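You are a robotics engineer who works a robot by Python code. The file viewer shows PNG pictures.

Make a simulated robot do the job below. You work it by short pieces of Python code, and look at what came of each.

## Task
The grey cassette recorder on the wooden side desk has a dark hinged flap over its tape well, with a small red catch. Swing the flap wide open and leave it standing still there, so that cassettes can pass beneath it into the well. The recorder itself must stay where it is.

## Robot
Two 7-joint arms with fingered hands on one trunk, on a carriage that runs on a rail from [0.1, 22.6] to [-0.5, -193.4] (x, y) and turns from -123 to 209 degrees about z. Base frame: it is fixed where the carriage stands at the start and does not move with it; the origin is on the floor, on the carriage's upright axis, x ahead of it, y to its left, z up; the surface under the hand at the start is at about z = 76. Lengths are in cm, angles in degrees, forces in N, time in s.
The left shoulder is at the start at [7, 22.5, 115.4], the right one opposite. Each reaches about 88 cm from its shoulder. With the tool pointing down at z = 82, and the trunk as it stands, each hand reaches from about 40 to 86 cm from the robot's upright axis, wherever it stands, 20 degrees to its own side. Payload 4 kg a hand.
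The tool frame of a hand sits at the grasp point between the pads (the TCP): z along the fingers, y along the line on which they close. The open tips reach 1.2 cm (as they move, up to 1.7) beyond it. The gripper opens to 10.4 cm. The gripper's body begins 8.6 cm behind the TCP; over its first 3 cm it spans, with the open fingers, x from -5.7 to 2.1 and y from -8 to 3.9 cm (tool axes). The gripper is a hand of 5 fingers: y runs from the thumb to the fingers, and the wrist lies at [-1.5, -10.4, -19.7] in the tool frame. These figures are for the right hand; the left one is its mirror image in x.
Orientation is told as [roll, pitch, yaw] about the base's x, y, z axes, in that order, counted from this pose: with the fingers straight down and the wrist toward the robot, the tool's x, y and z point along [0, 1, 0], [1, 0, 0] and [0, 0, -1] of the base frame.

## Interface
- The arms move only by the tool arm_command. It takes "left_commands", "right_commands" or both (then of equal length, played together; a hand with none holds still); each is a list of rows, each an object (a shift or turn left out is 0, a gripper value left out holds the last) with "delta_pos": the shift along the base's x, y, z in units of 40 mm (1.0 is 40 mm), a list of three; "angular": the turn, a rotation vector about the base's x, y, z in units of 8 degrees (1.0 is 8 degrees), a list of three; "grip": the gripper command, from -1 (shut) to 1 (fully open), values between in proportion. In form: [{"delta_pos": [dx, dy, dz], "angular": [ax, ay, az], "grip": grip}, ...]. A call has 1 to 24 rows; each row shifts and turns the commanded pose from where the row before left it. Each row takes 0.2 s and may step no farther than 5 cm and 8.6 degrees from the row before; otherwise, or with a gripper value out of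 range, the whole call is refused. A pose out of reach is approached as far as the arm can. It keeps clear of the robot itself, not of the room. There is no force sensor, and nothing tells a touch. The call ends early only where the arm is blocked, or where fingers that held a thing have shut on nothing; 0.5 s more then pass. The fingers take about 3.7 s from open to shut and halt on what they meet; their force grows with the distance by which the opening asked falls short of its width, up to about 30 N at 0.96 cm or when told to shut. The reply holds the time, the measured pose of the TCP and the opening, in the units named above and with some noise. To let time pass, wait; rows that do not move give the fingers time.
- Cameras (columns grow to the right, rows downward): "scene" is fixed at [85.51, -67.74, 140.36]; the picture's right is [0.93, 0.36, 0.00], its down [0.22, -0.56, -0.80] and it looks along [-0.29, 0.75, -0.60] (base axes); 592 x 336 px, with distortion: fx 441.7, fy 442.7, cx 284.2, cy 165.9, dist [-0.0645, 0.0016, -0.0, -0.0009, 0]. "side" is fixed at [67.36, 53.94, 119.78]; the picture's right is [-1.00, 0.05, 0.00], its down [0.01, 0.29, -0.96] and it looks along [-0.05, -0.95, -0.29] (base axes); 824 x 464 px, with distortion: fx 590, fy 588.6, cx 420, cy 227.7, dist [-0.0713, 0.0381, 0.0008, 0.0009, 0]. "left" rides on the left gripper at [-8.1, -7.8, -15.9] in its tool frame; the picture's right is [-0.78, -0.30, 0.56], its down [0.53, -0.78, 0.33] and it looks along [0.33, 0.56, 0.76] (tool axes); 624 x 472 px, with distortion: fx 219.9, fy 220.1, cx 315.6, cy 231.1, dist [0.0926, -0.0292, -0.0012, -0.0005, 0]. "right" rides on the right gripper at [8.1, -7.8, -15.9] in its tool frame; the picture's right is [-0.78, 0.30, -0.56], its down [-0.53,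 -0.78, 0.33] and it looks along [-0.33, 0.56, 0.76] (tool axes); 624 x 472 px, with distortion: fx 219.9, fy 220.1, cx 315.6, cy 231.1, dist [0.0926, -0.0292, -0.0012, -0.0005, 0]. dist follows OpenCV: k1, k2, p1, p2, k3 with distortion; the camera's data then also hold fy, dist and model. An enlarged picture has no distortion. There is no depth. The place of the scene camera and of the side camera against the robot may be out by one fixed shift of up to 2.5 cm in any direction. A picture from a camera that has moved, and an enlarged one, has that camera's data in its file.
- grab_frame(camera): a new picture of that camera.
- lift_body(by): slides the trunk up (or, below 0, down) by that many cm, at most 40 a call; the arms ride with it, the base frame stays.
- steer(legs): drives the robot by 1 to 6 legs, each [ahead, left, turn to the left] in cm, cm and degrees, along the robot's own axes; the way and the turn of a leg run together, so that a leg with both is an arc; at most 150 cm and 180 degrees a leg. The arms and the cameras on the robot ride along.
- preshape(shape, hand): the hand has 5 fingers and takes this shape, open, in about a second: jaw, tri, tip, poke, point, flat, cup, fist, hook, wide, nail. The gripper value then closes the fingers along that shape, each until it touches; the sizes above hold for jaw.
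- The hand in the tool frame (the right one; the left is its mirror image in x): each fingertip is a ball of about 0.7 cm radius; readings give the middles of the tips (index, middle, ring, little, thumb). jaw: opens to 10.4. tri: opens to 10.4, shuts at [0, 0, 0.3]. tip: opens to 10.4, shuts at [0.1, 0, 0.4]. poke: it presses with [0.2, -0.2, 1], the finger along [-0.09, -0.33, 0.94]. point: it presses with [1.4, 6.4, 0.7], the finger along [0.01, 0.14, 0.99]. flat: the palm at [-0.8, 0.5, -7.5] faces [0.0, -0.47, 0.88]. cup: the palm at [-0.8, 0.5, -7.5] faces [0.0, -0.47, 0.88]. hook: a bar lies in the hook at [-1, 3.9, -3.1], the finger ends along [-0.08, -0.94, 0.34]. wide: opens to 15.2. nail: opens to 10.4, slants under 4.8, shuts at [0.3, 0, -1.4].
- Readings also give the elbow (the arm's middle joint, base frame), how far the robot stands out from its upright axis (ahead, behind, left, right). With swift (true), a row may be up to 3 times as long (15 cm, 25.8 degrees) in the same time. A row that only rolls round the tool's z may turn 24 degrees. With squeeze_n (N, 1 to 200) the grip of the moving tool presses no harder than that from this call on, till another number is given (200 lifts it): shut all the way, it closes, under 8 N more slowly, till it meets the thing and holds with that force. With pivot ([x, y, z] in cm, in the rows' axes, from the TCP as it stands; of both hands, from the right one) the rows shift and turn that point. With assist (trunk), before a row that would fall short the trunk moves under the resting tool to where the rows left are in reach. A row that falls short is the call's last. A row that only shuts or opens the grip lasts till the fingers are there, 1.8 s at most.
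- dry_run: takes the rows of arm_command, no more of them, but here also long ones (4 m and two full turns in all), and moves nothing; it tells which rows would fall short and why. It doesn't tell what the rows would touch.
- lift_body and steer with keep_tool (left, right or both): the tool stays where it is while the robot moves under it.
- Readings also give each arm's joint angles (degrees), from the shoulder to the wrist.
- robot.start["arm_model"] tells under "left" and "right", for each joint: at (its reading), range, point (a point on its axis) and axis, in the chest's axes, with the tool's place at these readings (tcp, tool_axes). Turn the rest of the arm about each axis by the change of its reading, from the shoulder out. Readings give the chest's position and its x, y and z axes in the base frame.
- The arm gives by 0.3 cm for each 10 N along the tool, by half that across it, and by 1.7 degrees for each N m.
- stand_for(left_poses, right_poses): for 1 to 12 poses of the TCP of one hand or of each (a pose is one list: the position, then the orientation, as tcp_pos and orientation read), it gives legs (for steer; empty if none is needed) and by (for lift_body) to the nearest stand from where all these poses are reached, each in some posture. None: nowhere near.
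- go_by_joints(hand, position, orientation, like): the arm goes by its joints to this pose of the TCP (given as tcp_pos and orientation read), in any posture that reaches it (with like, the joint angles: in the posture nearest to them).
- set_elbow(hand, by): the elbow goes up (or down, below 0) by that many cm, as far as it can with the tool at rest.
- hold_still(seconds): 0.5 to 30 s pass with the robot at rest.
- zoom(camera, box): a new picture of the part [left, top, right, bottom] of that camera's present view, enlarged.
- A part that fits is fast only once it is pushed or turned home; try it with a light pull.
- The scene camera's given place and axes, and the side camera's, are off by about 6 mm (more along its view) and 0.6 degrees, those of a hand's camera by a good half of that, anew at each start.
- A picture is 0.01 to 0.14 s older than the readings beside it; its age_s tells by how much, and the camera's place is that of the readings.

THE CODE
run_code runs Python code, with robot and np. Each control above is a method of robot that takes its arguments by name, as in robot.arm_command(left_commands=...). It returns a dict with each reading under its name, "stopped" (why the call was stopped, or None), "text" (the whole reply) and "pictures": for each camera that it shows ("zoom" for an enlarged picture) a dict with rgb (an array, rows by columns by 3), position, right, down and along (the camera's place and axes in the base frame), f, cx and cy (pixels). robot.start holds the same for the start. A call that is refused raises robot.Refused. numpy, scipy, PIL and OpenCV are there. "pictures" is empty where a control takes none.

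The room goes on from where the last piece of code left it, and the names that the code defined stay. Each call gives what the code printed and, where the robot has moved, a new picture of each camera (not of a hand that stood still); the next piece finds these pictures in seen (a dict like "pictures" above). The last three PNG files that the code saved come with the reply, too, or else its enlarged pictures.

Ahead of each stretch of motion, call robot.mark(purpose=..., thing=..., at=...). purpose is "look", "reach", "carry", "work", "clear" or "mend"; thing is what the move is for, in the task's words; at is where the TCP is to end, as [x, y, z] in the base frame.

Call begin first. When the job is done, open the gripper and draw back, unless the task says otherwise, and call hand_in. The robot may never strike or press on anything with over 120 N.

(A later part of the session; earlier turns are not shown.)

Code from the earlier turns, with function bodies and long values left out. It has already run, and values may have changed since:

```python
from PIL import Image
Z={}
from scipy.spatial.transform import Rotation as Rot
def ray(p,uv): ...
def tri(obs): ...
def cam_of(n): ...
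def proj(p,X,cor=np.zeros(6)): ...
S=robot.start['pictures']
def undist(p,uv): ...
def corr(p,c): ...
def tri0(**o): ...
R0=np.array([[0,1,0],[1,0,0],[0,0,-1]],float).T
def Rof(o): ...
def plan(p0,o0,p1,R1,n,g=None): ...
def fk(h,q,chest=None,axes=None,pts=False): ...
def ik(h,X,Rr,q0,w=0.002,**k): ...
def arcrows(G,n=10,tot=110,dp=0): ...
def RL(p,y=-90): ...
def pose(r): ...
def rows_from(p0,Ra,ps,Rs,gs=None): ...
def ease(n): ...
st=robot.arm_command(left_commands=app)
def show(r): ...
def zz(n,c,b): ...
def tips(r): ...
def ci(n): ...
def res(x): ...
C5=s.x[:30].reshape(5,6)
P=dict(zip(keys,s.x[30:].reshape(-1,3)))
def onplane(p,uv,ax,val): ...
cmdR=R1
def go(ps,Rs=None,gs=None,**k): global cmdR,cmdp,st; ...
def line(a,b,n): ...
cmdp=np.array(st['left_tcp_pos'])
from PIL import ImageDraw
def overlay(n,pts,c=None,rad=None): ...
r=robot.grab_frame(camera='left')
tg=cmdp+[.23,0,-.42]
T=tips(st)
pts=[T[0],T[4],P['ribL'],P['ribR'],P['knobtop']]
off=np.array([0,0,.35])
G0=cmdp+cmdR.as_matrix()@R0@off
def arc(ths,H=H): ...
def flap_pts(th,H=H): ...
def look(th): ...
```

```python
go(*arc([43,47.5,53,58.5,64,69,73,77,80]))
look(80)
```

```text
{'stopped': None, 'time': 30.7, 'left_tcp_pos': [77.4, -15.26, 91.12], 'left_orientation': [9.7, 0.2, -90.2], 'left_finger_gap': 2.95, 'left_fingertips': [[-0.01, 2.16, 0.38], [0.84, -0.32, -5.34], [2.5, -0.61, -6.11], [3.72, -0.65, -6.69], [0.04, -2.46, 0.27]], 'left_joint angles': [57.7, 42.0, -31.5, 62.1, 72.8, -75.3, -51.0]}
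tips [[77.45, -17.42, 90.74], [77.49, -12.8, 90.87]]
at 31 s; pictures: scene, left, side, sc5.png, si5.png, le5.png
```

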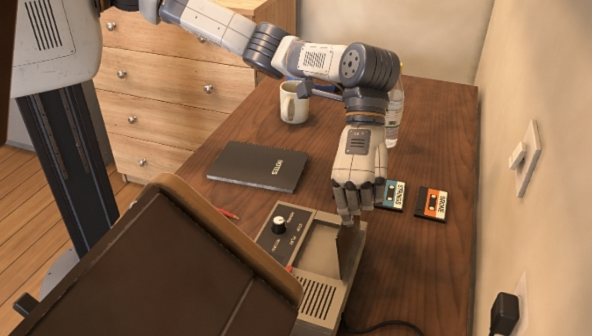

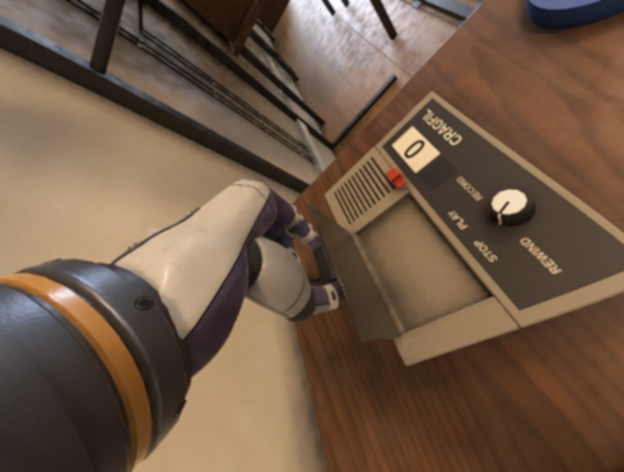

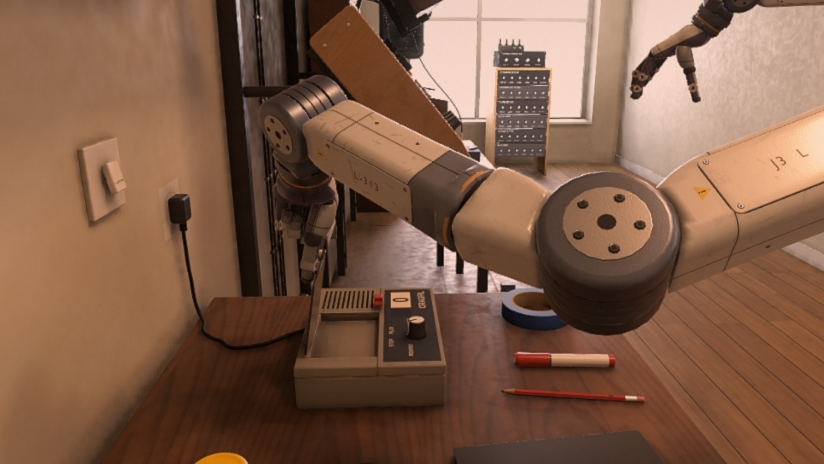

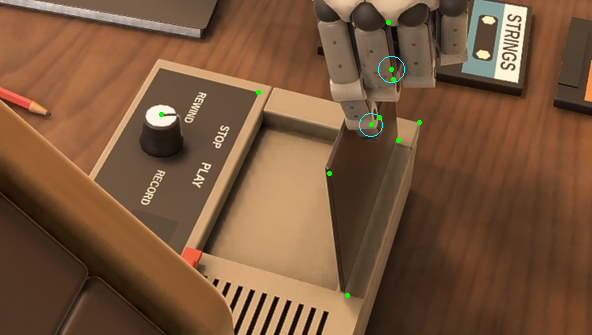

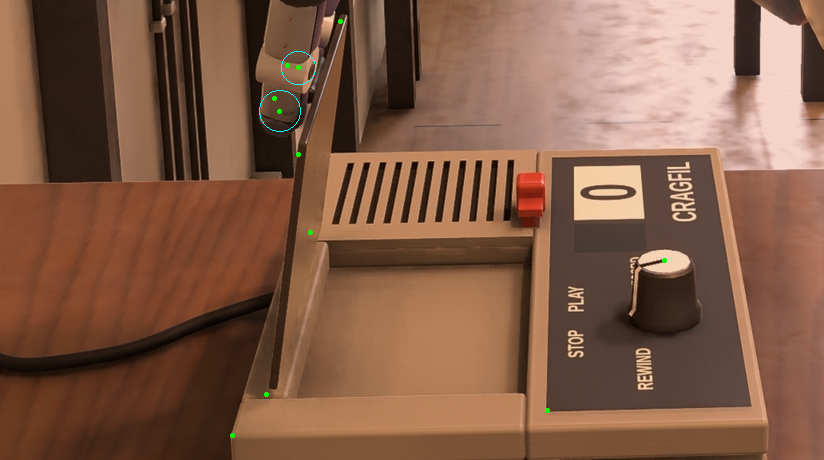

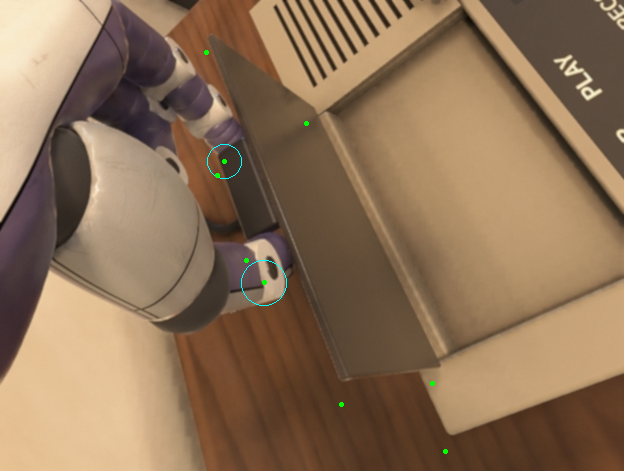

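```python
H2=np.array([77.8,-15.35,82.14])
def arc2(ths,ws):
    a,Rs=arc(ths);b,_=arc(ths,H2);return [x+(y-x)*w for x,y,w in zip(a,b,ws)],Rs
go(*arc2([83,87,91,95,98],[.3,.6,.9,1,1]))
def look(th):
    T=tips(st)
    zz('sc5','scene',[275,185,400,300]);zz('si5','side',[250,240,400,375]);zz('le5','left',[290,200,400,350]);
    pts=[T[0],T[4]]+flap_pts(th,H2)+[P['knobtop'],P['bodyFL'],P['panFL']]
    overlay('sc5',pts,rad=[.62,.72]);overlay('si5',pts,rad=[.62,.72])
look(98)
```

```text
{'stopped': None, 'time': 32.1, 'left_tcp_pos': [79.93, -15.51, 91.05], 'left_orientation': [6.4, 0.1, -90.1], 'left_finger_gap': 2.98, 'left_fingertips': [[-0.01, 2.16, 0.38], [0.83, -0.23, -5.29], [2.5, -0.61, -6.11], [3.72, -0.65, -6.69], [0.04, -2.46, 0.27]], 'left_joint angles': [64.2, 37.8, -31.9, 47.1, 73.6, -77.2, -58.5]}
tips [[79.96, -17.67, 90.67], [80.0, -13.05, 90.79]]
at 32 s; pictures: scene, left, side, le5.png, sc5.png, si5.png
```

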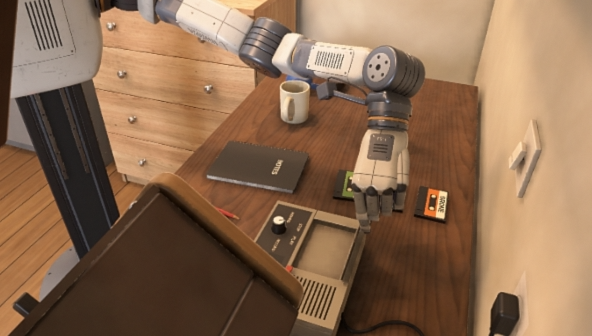

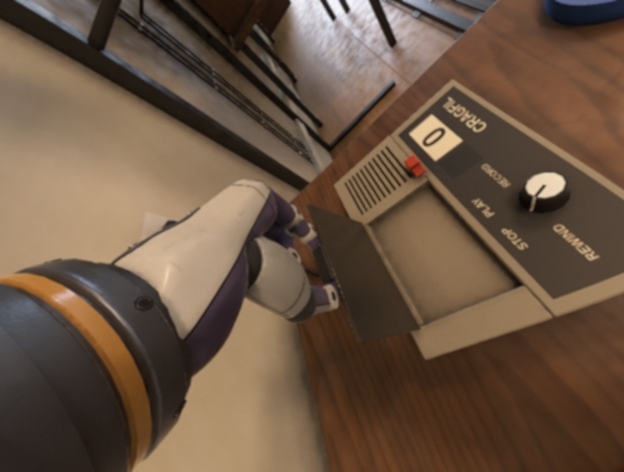

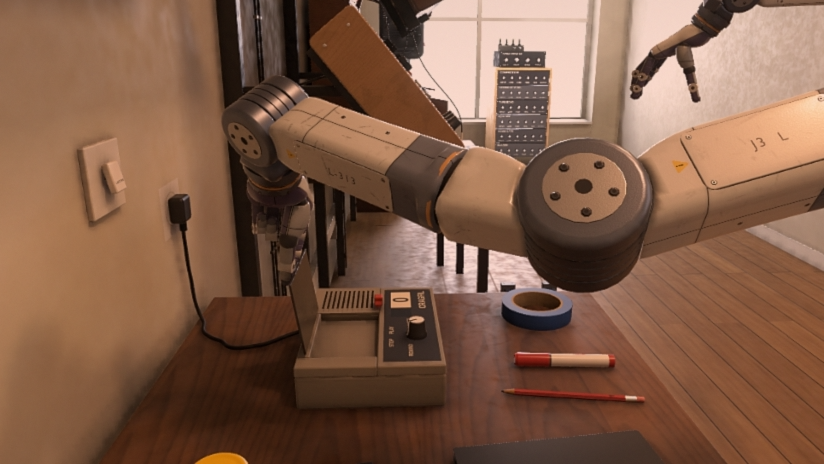

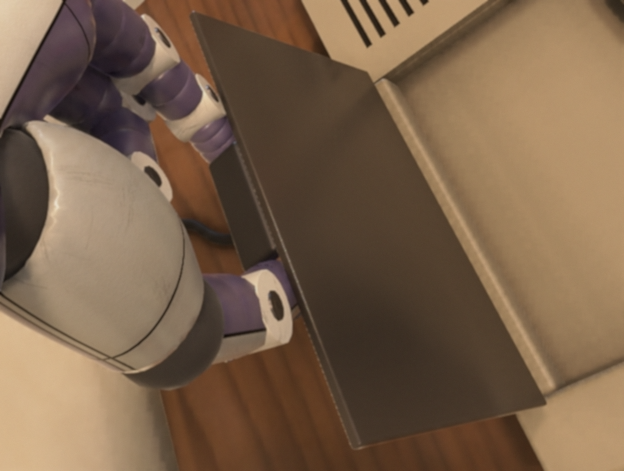

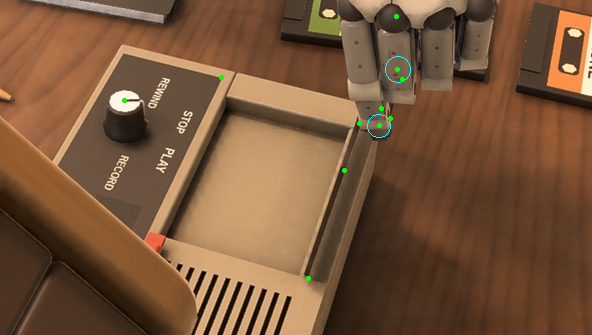

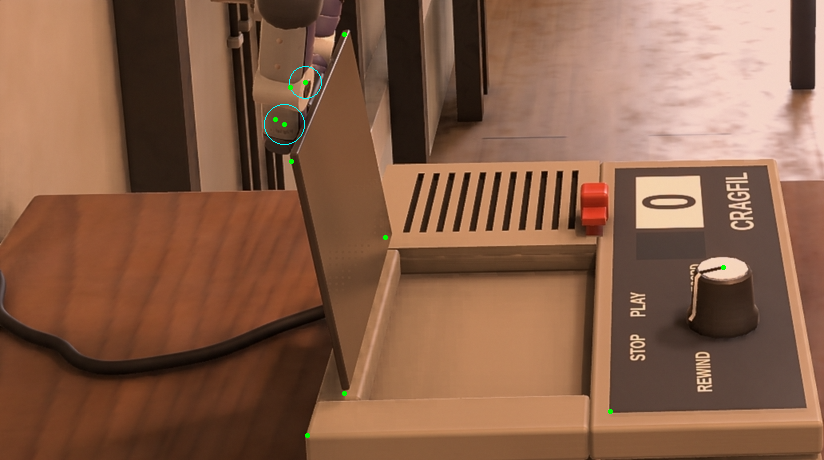

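```python
H2=np.array([77.78,-15.35,82.2])
a=arc2([100.5,103,105],[1,1,1])
robot.mark(purpose='work',thing='dark hinged flap',at=[float(v) for v in a[0][-1]])
go(*a)
look(105)
```

```text
{'stopped': None, 'time': 32.9, 'left_tcp_pos': [81.0, -15.44, 90.74], 'left_orientation': [5.0, -0.2, -90.1], 'left_finger_gap': 3.01, 'left_fingertips': [[-0.01, 2.16, 0.38], [0.83, -0.23, -5.29], [2.5, -0.61, -6.11], [3.72, -0.65, -6.69], [0.04, -2.46, 0.27]], 'left_joint angles': [67.7, 35.5, -32.2, 39.0, 73.7, -77.8, -62.5]}
tips [[81.02, -17.6, 90.37], [81.07, -12.98, 90.47]]
at 33 s; pictures: scene, left, side, le5.png, sc5.png, si5.png
```

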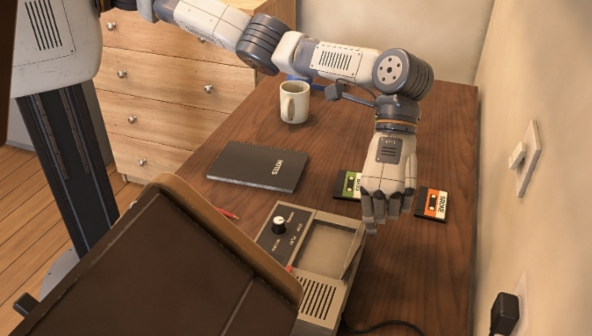

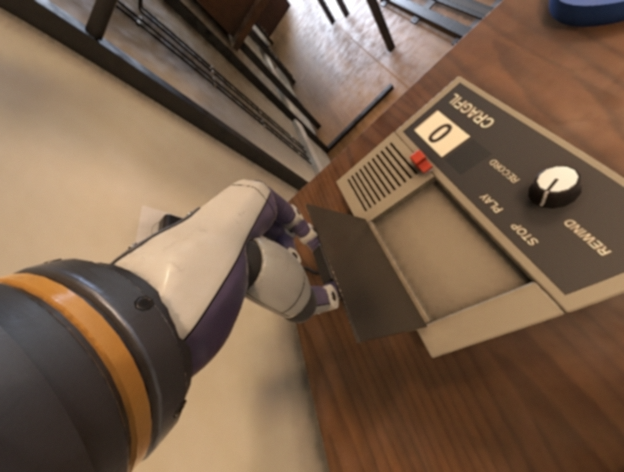

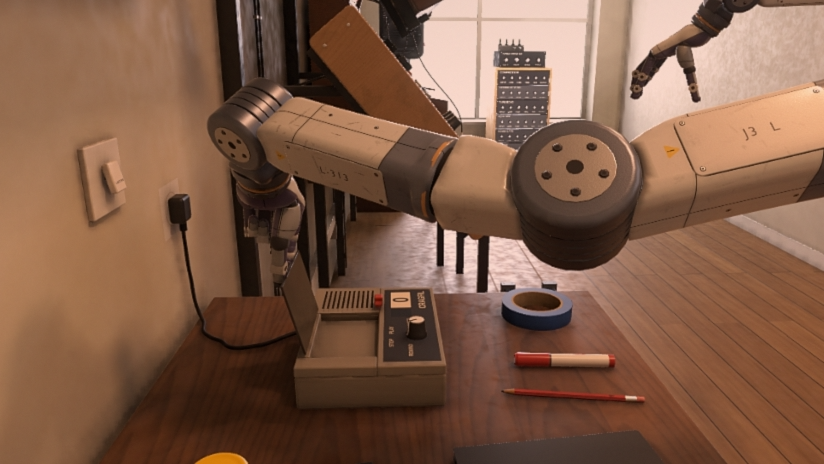

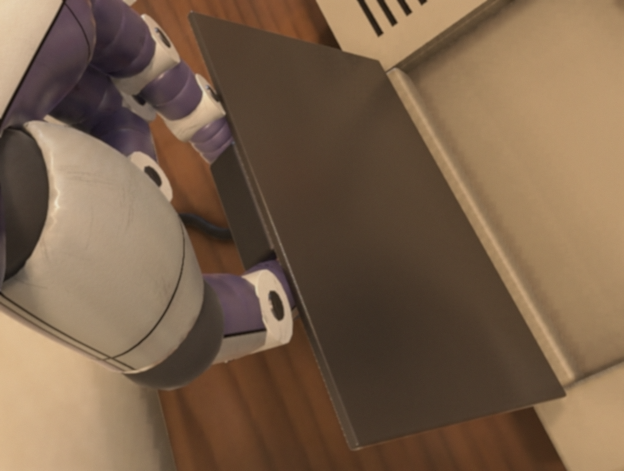

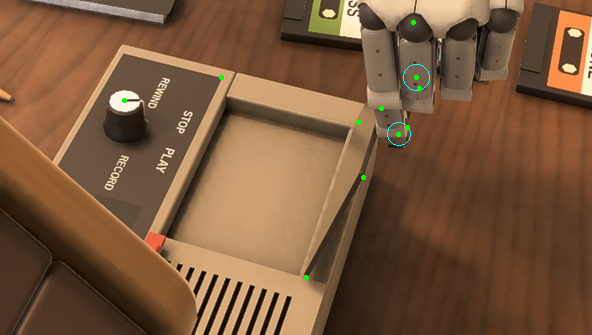

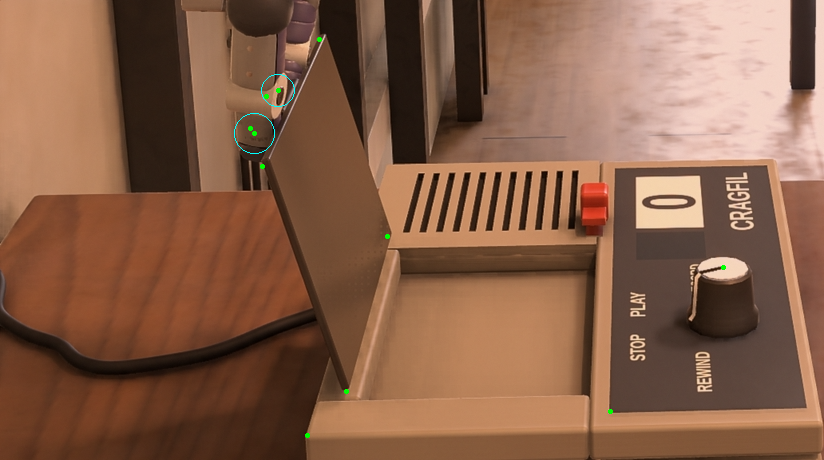

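```python
a=cmdp.copy();end=np.array([62.,-10.,103.])
robot.mark(purpose='clear',thing='dark hinged flap',at=[float(v) for v in end])
b=a+[.35,0,2.2]
ctrl=[b,b+[0,0,7],end+[11,-3,0],end]
bez=lambda t:(1-t)**3*ctrl[0]+3*(1-t)**2*t*ctrl[1]+3*(1-t)*t*t*ctrl[2]+t**3*ctrl[3]
ts=[.08,.18,.3,.42,.54,.66,.77,.87,.95,1]
ps=[a,a+[.2,0,.35],a+[.3,0,1.1],b]+[bez(t) for t in ts]
Rs=[cmdR]*4+[RL(-5.05-15*t) for t in ts]
gs=[.3]+list(np.linspace(.35,1,len(ps)-1))
d=robot.dry_run(left_commands=rows_from(cmdp,cmdR,ps,Rs,gs));print(d['text'])
if d['text'].startswith('every row'):
    go(ps,Rs,gs,squeeze_n=200)
    look(105)
```

```text
every row is in reach
left fingertips at the last pose, as now bent (base frame): [[62.2, -12.2, 102.6], [61.1, -9.7, 108.3], [62.3, -9.4, 109.6], [63.2, -9.3, 110.6], [62.2, -7.6, 102.8]]
{'stopped': None, 'time': 37.0, 'left_tcp_pos': [62.15, -10.04, 103.1], 'left_orientation': [20.3, 0.2, -90.1], 'left_finger_gap': 10.34, 'left_fingertips': [[0.04, 5.92, 0.16], [0.89, -0.34, -4.76], [2.37, -0.83, -5.51], [3.64, -0.78, -6.22], [0.01, -5.91, 0.24]], 'left_joint angles': [47.8, 62.8, -24.0, 113.9, 74.1, -80.9, -20.2]}
tips [[62.23, -15.96, 102.94], [62.25, -4.13, 102.9]]
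at 37 s; pictures: scene, left, side, le5.png, sc5.png, si5.png
```

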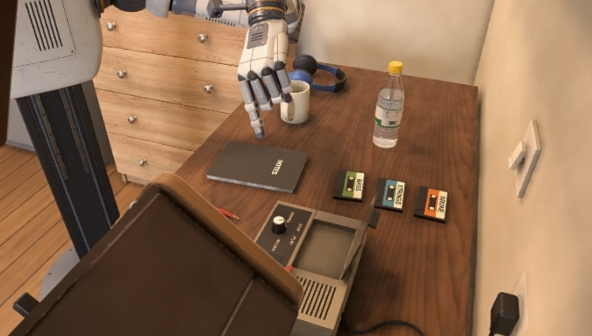

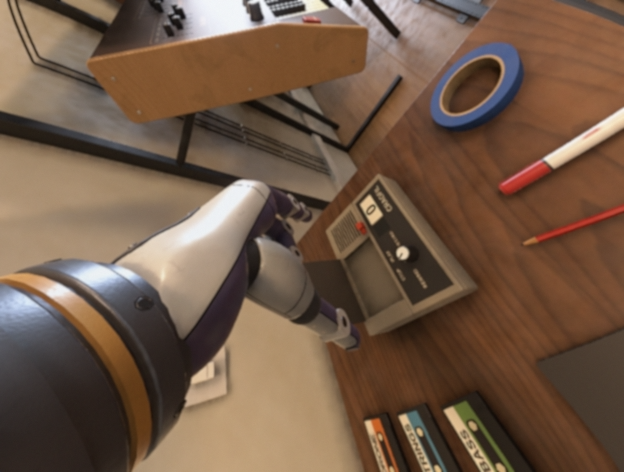

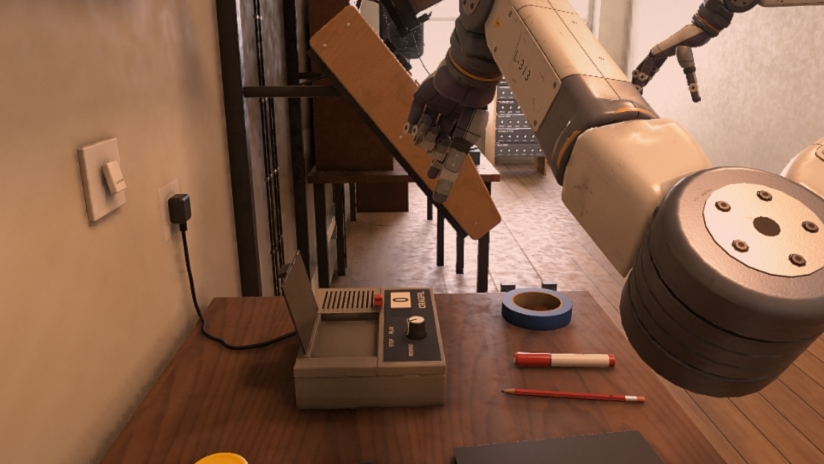

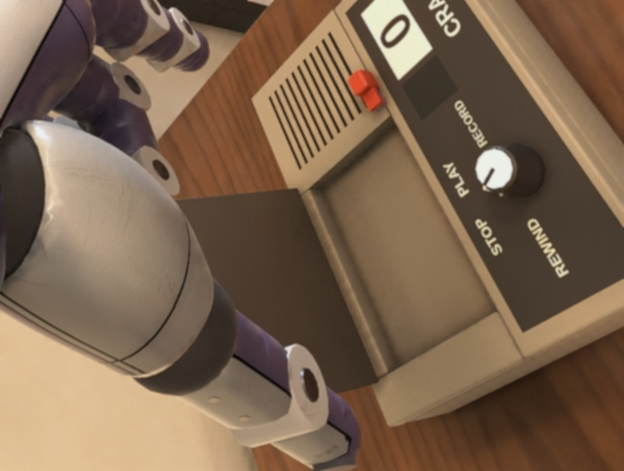

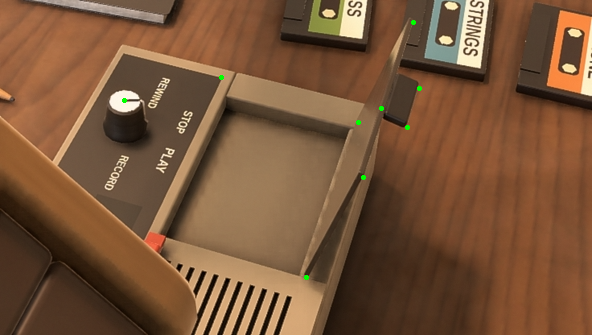

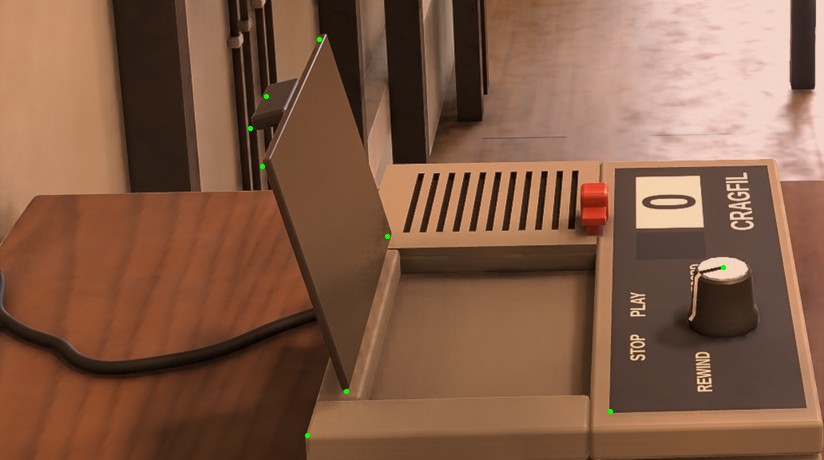

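```python
old=Z['si5']['rgb'].astype(float)
robot.hold_still(seconds=2)
new=zz('si6','side',[250,240,400,375])['rgb'].astype(float)
print((np.abs(new-old).mean(2)>25).sum())
f=robot.grab_frame(camera='scene')['pictures']['scene']['rgb']
Image.fromarray(np.vstack([S['scene']['rgb'],f])).save('cmp.png')
```

```text
0
at 39 s; pictures: scene, side, si6.png, cmp.png
```

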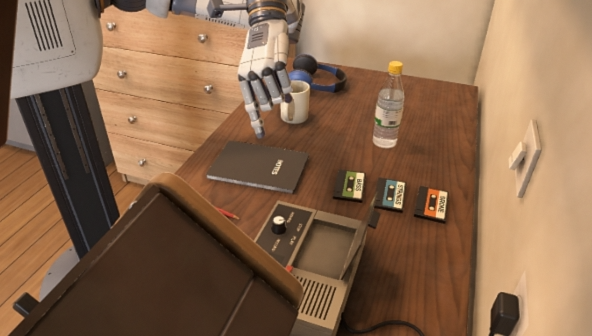

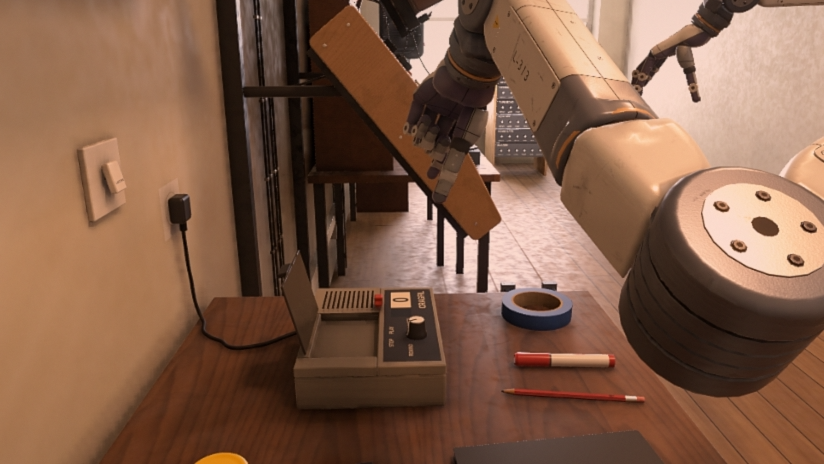

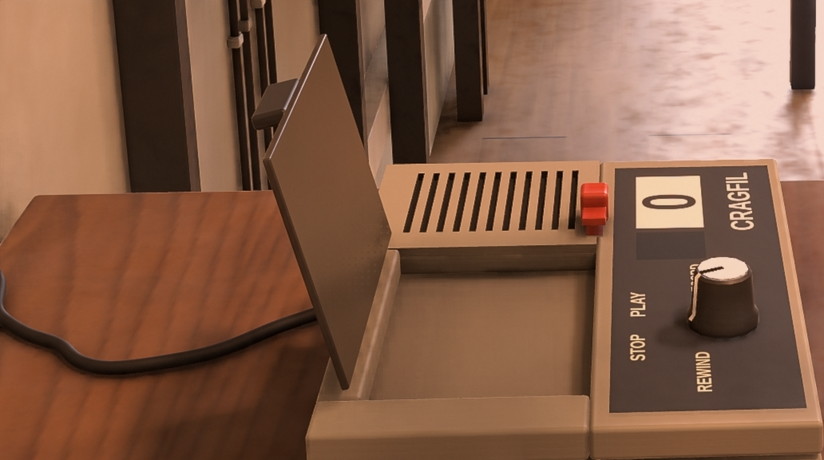

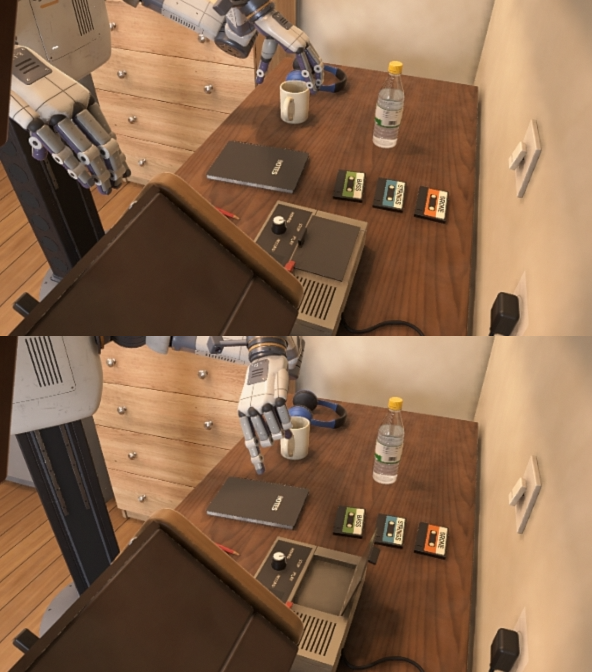

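Request:
hand_in()

```text
Handed in.
```

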